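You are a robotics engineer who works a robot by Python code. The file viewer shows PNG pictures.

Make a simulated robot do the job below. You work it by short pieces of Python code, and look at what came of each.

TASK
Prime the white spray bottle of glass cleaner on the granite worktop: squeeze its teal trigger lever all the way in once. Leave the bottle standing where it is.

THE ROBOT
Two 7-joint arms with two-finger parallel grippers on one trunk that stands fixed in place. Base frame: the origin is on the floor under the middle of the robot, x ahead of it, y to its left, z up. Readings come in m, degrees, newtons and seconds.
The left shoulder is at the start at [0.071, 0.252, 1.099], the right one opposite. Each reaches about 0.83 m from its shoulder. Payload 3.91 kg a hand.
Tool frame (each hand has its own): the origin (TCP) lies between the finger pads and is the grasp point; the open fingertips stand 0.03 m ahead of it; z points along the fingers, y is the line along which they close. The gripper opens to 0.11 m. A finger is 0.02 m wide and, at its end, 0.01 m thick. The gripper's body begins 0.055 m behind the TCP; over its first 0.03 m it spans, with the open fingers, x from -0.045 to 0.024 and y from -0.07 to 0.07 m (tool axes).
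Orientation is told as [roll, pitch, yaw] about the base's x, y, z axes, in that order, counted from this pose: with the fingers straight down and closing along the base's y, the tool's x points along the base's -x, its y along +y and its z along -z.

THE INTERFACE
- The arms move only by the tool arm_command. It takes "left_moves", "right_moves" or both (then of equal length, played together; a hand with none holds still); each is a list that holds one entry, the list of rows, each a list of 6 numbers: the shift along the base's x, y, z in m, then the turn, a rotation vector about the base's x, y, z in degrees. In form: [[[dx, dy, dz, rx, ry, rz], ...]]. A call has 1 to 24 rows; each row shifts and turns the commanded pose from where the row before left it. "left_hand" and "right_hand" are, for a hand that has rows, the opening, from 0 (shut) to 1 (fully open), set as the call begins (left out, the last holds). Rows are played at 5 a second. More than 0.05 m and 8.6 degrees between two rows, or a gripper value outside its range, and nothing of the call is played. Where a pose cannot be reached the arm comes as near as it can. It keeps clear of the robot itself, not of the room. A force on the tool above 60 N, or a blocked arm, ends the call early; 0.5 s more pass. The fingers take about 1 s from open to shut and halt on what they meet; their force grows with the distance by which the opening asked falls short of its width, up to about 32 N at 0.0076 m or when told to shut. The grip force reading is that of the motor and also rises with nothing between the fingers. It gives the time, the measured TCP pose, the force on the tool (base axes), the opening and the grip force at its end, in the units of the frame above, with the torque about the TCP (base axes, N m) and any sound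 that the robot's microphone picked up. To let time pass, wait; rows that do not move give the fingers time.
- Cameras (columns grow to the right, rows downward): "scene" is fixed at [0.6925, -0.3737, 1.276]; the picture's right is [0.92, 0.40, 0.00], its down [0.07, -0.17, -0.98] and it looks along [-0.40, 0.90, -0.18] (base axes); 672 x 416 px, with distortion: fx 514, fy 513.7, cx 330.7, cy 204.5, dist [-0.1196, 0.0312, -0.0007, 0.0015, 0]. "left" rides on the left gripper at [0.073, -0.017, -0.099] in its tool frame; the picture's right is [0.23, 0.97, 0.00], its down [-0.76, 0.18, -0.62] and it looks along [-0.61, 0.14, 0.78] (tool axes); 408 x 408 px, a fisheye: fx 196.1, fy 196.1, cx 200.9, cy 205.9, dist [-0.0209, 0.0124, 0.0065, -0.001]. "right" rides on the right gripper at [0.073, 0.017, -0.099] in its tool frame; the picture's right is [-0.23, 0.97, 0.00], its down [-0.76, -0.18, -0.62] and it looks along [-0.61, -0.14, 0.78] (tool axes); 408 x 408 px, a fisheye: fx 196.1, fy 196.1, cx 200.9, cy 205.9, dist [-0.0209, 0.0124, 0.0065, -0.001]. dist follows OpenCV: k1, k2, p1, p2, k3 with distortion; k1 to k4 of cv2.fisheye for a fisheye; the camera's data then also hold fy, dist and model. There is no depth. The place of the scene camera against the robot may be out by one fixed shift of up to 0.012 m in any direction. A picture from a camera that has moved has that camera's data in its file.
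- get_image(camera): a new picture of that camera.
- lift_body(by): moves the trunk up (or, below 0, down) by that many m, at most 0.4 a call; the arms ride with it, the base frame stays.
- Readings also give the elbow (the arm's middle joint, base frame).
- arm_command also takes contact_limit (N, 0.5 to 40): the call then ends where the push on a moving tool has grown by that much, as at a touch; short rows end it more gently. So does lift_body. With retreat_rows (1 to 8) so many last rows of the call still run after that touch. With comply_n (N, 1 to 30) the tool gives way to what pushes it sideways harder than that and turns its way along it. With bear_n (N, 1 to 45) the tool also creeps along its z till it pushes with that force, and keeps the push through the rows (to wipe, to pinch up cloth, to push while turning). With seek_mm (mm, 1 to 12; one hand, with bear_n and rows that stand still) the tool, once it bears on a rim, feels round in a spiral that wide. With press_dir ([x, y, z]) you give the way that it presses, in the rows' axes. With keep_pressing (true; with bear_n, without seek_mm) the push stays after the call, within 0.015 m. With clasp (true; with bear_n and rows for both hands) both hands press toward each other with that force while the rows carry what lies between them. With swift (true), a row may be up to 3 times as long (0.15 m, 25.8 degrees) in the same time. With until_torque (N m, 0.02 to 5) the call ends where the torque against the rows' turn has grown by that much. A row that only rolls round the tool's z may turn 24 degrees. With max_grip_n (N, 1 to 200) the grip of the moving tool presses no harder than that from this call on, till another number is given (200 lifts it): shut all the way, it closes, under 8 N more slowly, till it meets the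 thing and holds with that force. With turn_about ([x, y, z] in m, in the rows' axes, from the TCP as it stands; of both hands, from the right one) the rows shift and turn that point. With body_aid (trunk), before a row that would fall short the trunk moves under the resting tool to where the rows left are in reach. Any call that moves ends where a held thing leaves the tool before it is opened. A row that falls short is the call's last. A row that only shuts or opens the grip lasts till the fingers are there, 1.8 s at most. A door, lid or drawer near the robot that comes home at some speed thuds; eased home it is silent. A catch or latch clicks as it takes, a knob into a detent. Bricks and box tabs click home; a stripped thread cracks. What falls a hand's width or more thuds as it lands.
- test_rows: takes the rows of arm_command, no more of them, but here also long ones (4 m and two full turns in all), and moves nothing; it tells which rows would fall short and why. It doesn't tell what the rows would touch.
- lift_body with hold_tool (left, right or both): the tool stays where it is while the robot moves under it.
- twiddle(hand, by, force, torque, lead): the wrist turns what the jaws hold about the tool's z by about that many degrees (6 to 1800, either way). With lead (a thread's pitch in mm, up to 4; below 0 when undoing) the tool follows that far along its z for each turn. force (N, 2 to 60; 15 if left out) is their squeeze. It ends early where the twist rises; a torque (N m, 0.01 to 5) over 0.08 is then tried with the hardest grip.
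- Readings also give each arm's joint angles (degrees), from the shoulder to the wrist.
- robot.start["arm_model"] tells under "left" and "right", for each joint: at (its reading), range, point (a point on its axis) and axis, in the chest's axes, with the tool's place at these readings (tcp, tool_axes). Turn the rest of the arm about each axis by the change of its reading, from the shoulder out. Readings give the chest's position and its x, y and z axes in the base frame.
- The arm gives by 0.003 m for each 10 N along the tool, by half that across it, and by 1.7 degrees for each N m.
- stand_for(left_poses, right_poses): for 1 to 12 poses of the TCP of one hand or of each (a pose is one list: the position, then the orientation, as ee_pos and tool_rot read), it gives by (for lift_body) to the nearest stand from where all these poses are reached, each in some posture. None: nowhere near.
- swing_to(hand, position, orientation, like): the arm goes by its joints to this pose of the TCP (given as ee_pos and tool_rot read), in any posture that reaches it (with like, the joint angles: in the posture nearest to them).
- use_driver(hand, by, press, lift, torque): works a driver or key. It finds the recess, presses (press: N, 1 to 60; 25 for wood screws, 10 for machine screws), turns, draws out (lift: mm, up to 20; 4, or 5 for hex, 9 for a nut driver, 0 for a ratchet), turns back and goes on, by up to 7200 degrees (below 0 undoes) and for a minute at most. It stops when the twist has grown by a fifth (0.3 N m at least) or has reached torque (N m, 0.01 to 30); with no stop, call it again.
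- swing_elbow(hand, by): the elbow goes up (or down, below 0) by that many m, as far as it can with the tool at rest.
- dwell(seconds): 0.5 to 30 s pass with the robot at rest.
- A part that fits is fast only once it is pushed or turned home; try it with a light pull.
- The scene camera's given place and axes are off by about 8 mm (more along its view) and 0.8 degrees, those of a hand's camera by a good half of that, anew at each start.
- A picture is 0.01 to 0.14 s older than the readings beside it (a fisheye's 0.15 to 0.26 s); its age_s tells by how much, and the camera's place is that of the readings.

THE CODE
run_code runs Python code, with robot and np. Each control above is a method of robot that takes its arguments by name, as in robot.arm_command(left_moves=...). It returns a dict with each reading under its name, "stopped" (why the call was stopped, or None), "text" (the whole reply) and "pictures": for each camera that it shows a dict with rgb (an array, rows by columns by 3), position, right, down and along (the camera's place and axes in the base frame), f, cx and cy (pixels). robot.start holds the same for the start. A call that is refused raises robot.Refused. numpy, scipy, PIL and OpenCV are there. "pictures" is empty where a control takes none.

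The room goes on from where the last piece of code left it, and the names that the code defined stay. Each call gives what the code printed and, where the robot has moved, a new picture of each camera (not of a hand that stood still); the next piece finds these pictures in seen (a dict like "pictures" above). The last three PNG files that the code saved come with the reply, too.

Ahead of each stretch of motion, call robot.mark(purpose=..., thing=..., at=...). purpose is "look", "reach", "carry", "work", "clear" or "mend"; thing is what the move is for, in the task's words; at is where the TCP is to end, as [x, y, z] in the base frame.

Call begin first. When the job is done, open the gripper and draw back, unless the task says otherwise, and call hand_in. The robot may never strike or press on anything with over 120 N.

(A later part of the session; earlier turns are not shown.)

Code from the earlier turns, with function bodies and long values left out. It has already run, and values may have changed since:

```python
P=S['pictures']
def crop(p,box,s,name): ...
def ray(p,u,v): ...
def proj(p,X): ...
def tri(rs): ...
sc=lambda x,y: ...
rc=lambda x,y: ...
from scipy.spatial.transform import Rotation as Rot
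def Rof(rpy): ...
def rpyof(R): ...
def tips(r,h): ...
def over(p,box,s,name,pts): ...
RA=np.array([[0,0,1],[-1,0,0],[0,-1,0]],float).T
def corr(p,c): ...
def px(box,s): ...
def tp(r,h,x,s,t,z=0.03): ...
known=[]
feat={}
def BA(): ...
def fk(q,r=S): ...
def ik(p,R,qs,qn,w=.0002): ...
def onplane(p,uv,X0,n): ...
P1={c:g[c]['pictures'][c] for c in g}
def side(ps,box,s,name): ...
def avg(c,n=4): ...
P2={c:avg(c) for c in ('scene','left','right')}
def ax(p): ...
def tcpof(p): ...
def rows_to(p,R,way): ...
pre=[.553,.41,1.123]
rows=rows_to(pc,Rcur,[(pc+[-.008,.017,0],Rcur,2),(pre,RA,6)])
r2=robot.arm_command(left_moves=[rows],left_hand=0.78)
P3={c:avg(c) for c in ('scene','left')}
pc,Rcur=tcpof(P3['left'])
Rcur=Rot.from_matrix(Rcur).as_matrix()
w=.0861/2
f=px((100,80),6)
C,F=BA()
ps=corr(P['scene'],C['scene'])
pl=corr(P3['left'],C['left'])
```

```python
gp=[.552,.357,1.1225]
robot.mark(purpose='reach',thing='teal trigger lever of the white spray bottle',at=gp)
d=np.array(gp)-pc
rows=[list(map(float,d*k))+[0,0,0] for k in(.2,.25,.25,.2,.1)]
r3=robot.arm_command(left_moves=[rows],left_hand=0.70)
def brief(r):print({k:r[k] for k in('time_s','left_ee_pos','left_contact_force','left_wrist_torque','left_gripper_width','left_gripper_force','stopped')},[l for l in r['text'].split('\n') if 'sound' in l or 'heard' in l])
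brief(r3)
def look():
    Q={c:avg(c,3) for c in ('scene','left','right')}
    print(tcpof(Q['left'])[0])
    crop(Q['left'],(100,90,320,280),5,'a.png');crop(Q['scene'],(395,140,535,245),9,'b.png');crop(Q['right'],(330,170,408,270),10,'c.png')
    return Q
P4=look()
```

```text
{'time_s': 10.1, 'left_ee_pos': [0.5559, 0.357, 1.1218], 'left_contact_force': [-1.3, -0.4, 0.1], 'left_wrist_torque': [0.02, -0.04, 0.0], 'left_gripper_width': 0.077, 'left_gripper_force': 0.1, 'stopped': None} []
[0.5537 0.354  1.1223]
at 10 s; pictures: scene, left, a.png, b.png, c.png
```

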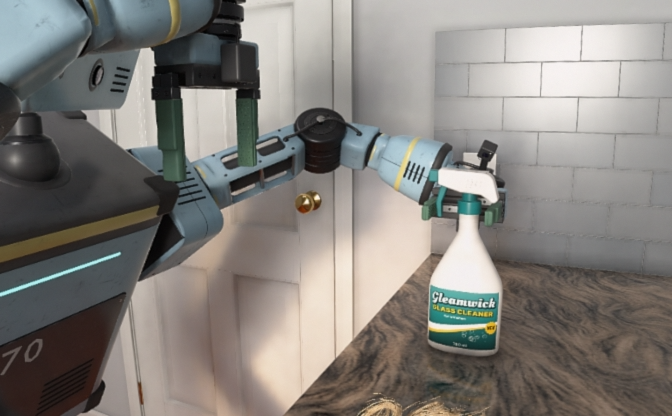

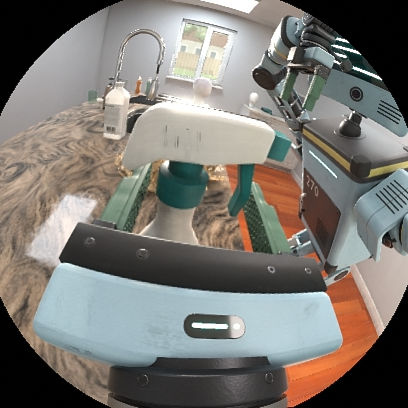

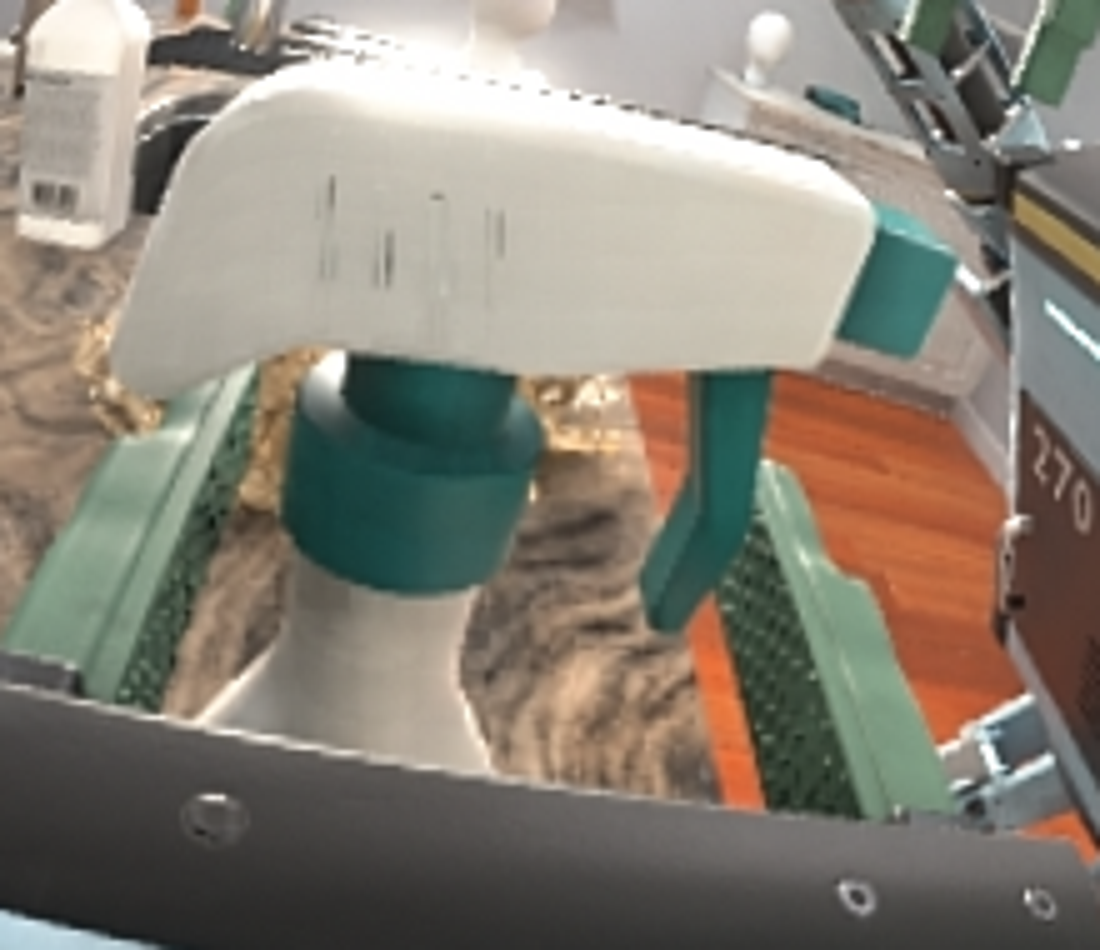

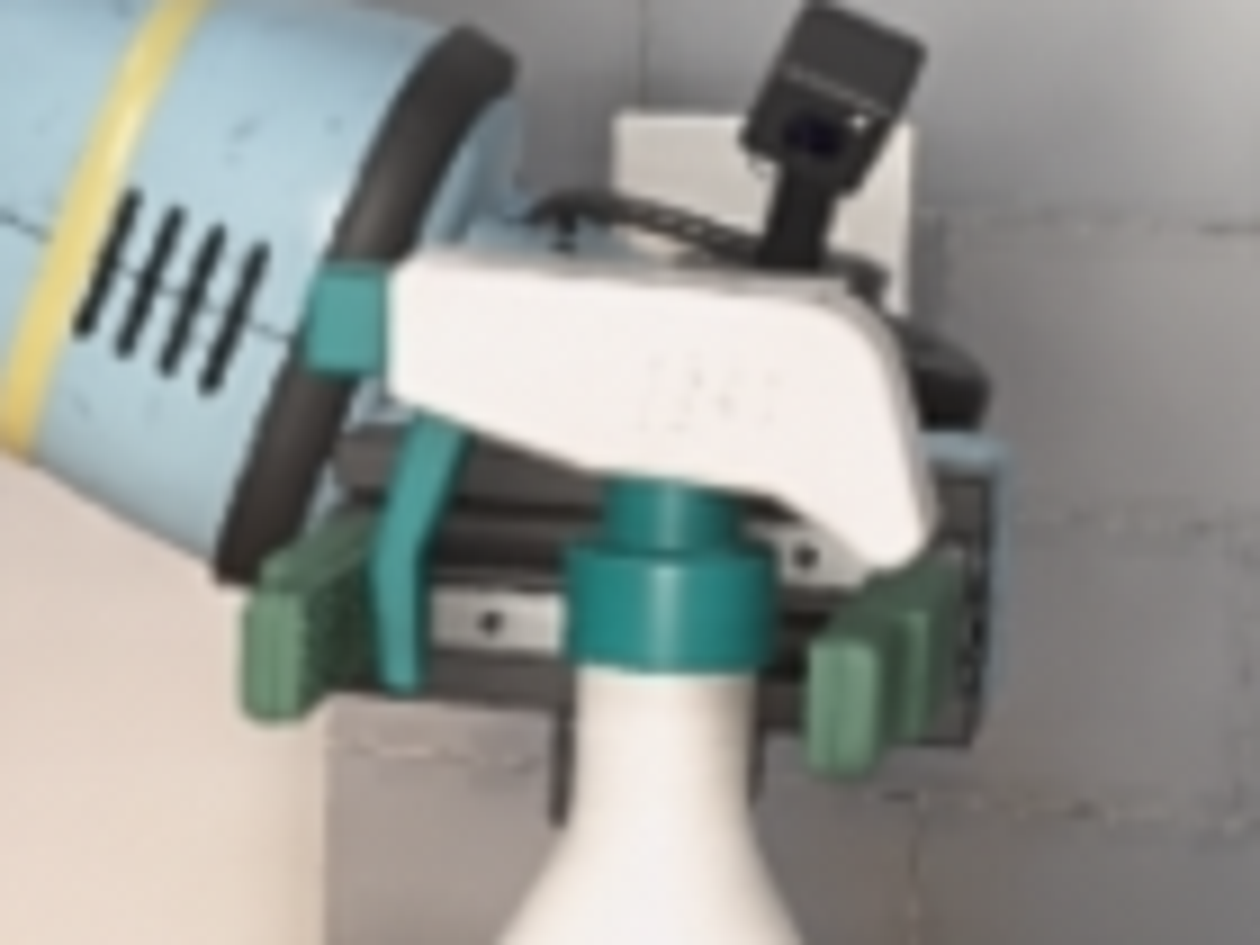

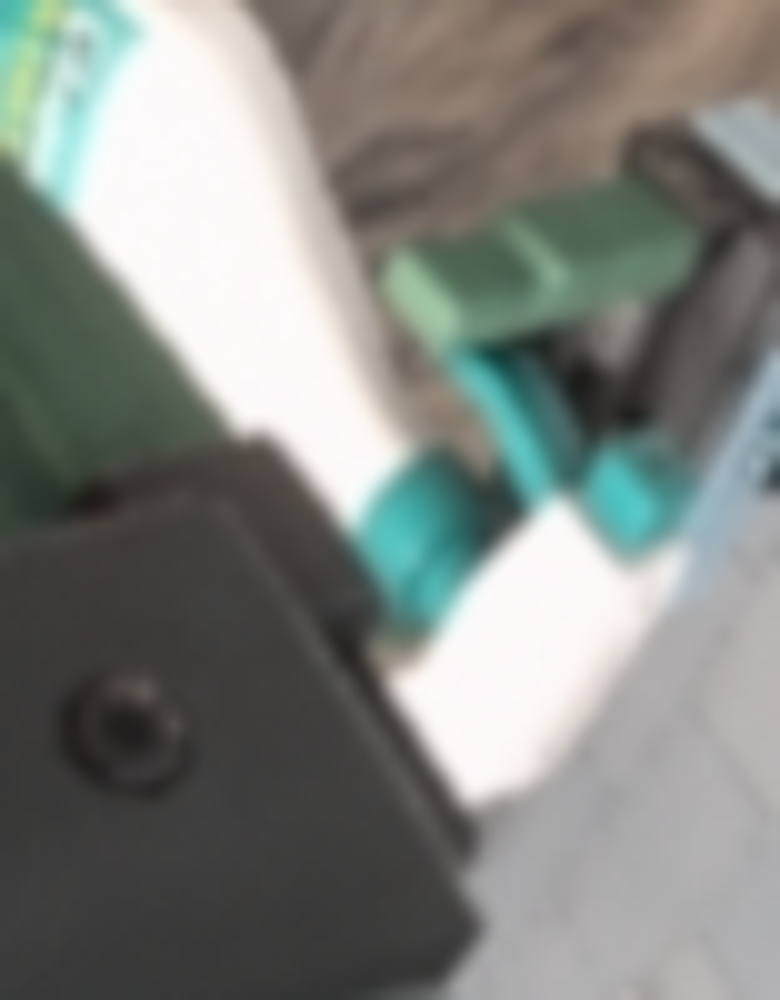

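```python
robot.mark(purpose='work',thing='teal trigger lever of the white spray bottle',at=[.561,.354,1.1225])
xc=.5537;wm=.077
for i,wc in enumerate((.059,.052,.045,.038)):
    wexp=.061 if i==0 else wm-.005
    dx=max(0,.584-wexp/2-xc);xc+=dx
    r4=robot.arm_command(left_moves=[[[dx,0,0,0,0,0]]],left_hand=wc/.11)
    brief(r4);wp=wm;wm=r4['left_gripper_width']
    if r4['stopped'] or r4['left_gripper_force']>28 or wp-wm<.002:break
print(xc)
P5=look()
```

```text
{'time_s': 10.6, 'left_ee_pos': [0.5559, 0.3568, 1.1217], 'left_contact_force': [-1.8, 0.6, 0.6], 'left_wrist_torque': [0.01, -0.13, -0.02], 'left_gripper_width': 0.061, 'left_gripper_force': 7.1, 'stopped': None} []
{'time_s': 11.6, 'left_ee_pos': [0.559, 0.3558, 1.1213], 'left_contact_force': [0.4, 0.0, -0.5], 'left_wrist_torque': [0.01, -0.23, -0.05], 'left_gripper_width': 0.0544, 'left_gripper_force': 10.3, 'stopped': None} ['heard: click']
{'time_s': 12.8, 'left_ee_pos': [0.5624, 0.3559, 1.1215], 'left_contact_force': [0.8, 0.5, 0.2], 'left_wrist_torque': [-0.02, -0.11, -0.02], 'left_gripper_width': 0.0517, 'left_gripper_force': 31.3, 'stopped': None} []
0.5592999999999999
[0.5591 0.354  1.123 ]
at 13 s; pictures: scene, left, a.png, b.png, c.png
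```

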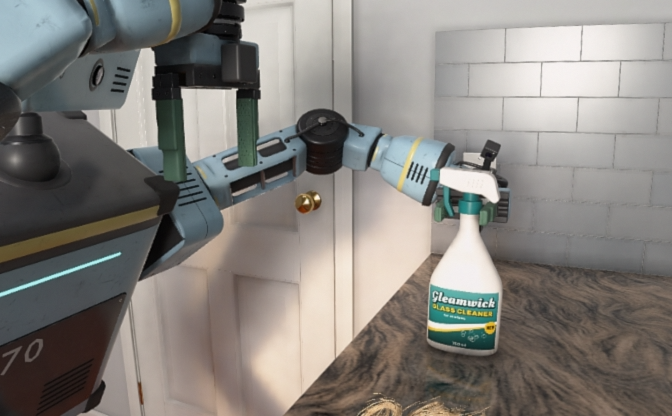

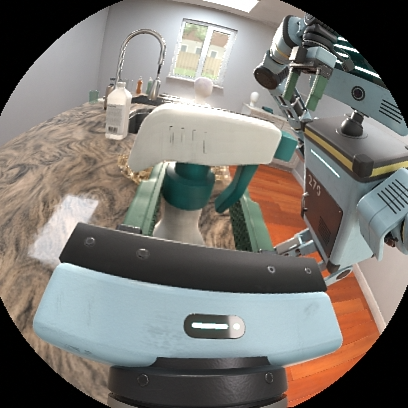

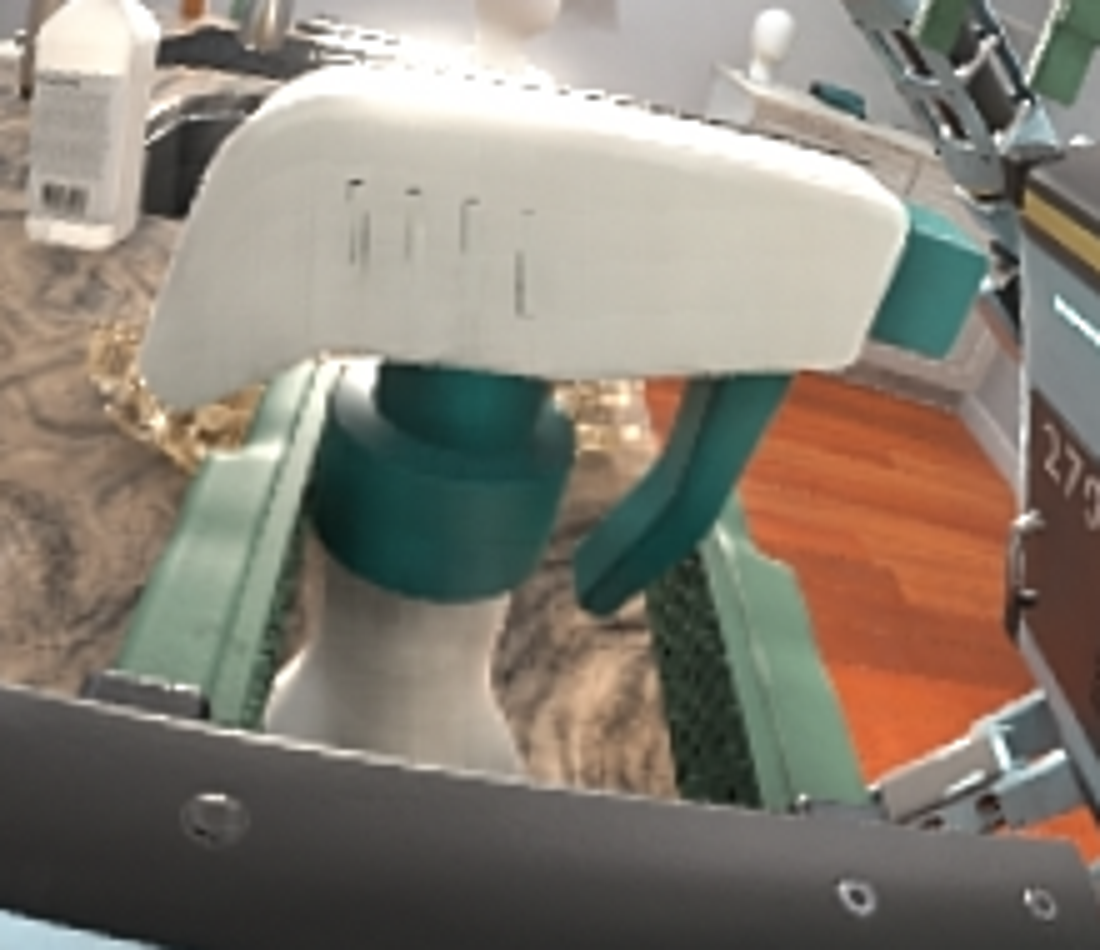

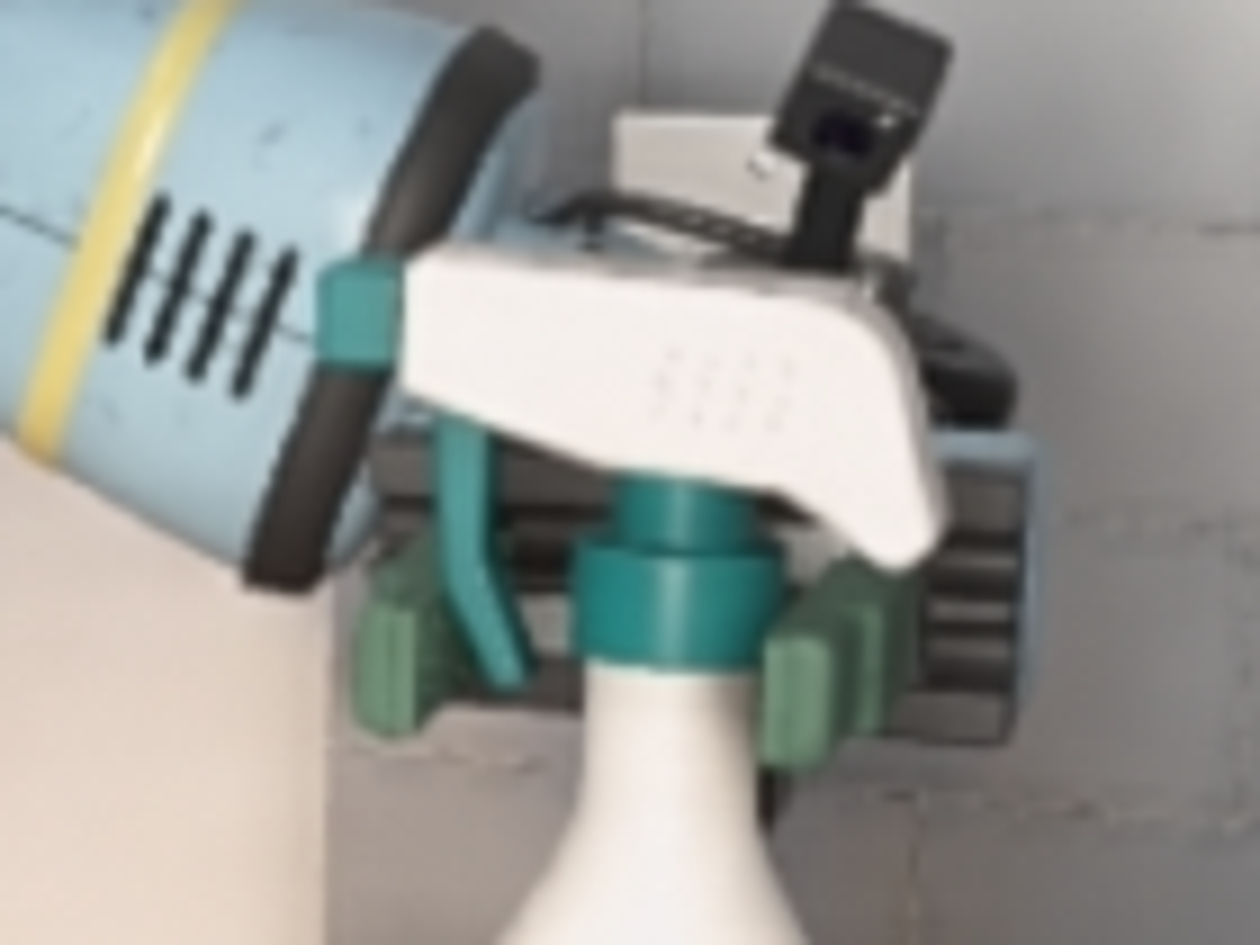

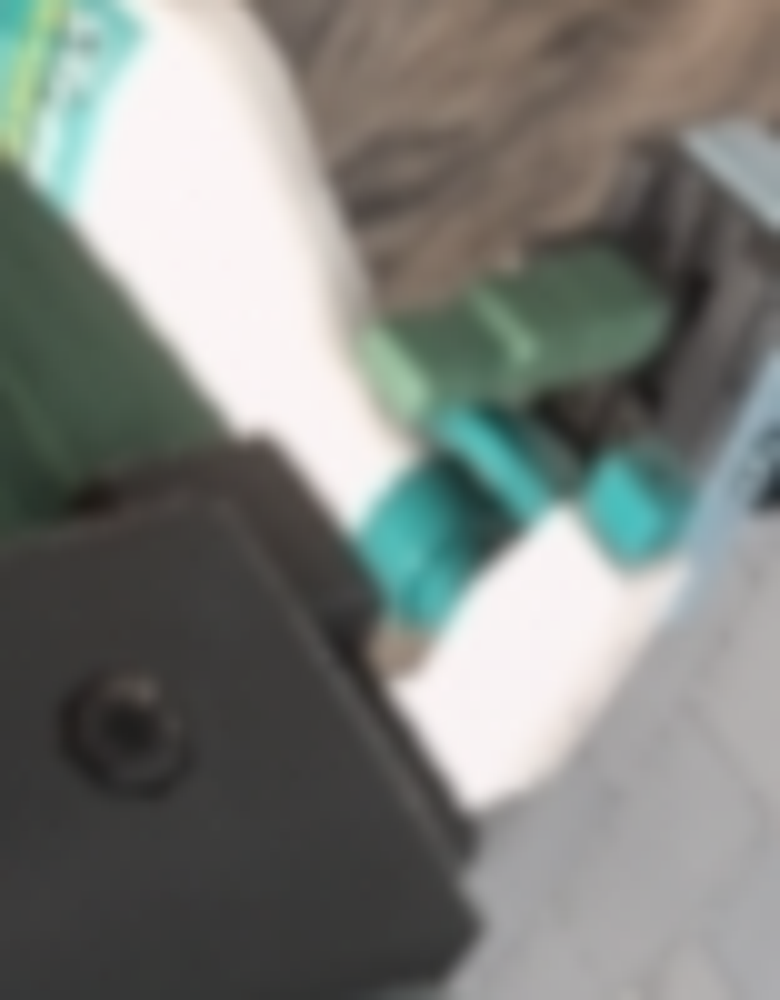

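```python
robot.mark(purpose='clear',thing='white spray bottle',at=[.50,.445,1.135])
for wc,dx in((.056,-.004),(.064,-.002)):
    r5=robot.arm_command(left_moves=[[[dx,0,0,0,0,0]]],left_hand=wc/.11);brief(r5)
rows=[[0,.008,0,0,0,0],[0,.02,0,0,0,0],[-.001,.025,0,0,0,0],[-.01,.018,0,0,0,2],[-.022,.012,.006,0,0,4],[-.02,.008,.006,0,0,4]]
t=robot.test_rows(left_moves=[rows])['text'];print(t)
if 'every row' in t and not r5['stopped']:
    r6=robot.arm_command(left_moves=[rows],left_hand=0.85);brief(r6)
P6={c:avg(c,3) for c in('scene','left','right')}
side([P['scene'],P6['scene']],(360,110,530,370),4,'a.png')
side([P['right'],P6['right']],(290,130,408,270),6,'b.png')
```

```text
{'time_s': 13.8, 'left_ee_pos': [0.5559, 0.3557, 1.1246], 'left_contact_force': [-1.5, 0.1, 2.4], 'left_wrist_torque': [-0.02, -0.2, 0.02], 'left_gripper_width': 0.0584, 'left_gripper_force': 9.0, 'stopped': None} []
{'time_s': 14.9, 'left_ee_pos': [0.555, 0.3564, 1.1238], 'left_contact_force': [-1.1, -0.3, -0.7], 'left_wrist_torque': [0.02, -0.02, -0.01], 'left_gripper_width': 0.0637, 'left_gripper_force': 0.4, 'stopped': None} []
every row is in reach
{'time_s': 16.6, 'left_ee_pos': [0.5009, 0.4469, 1.1366], 'left_contact_force': [0.4, -0.3, 0.0], 'left_wrist_torque': [-0.01, 0.01, 0.01], 'left_gripper_width': 0.0938, 'left_gripper_force': 0.1, 'stopped': None} []
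at 17 s; pictures: scene, left, a.png, b.png
```

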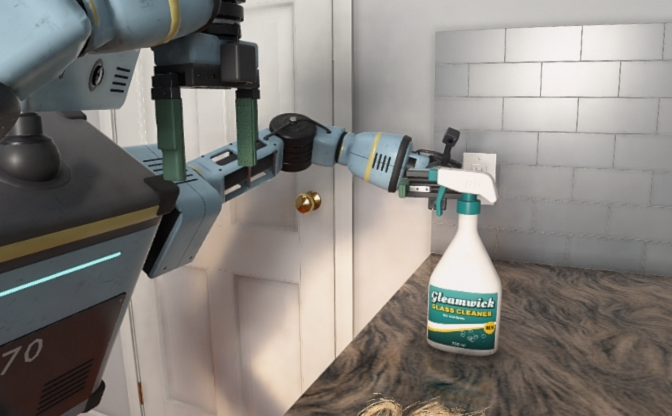

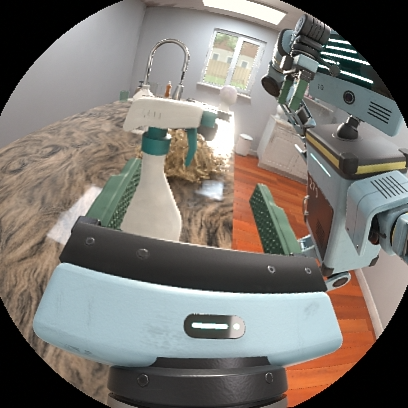

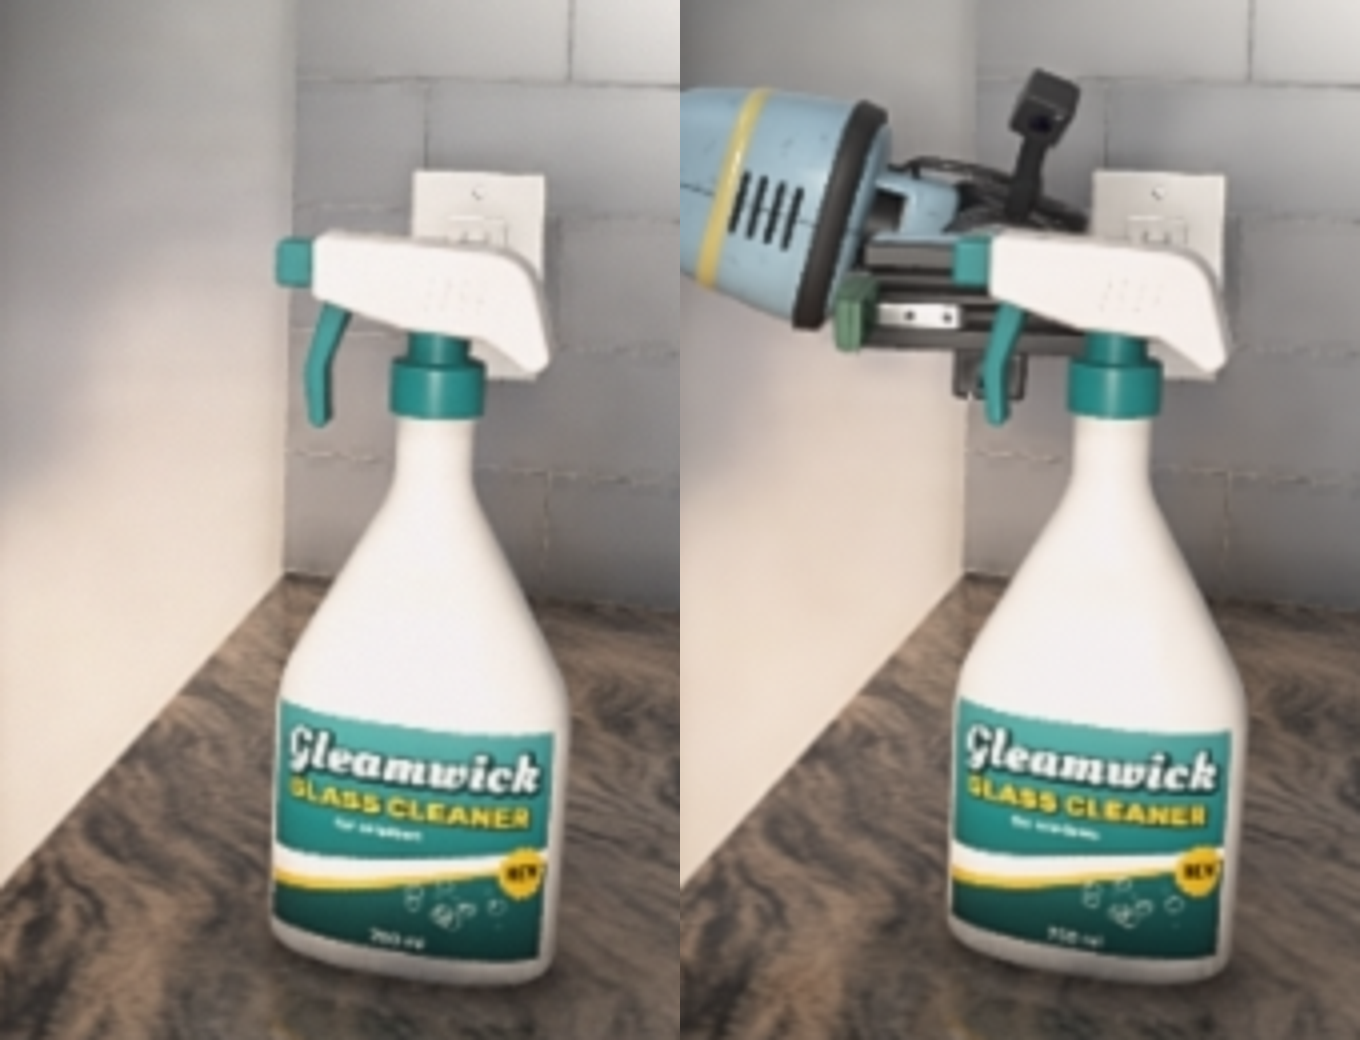

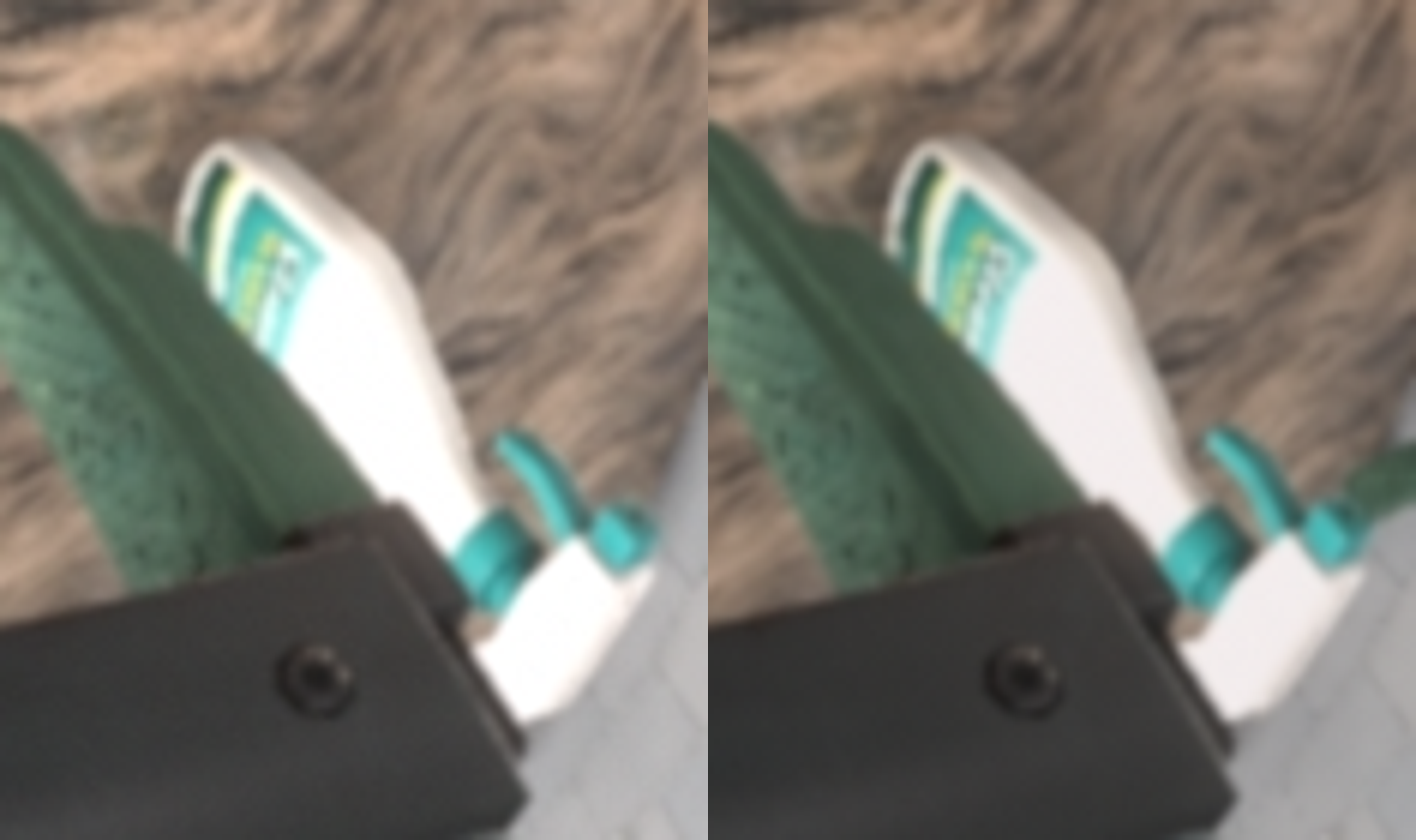

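Request:
hand_in()

```text
Handed in.
```

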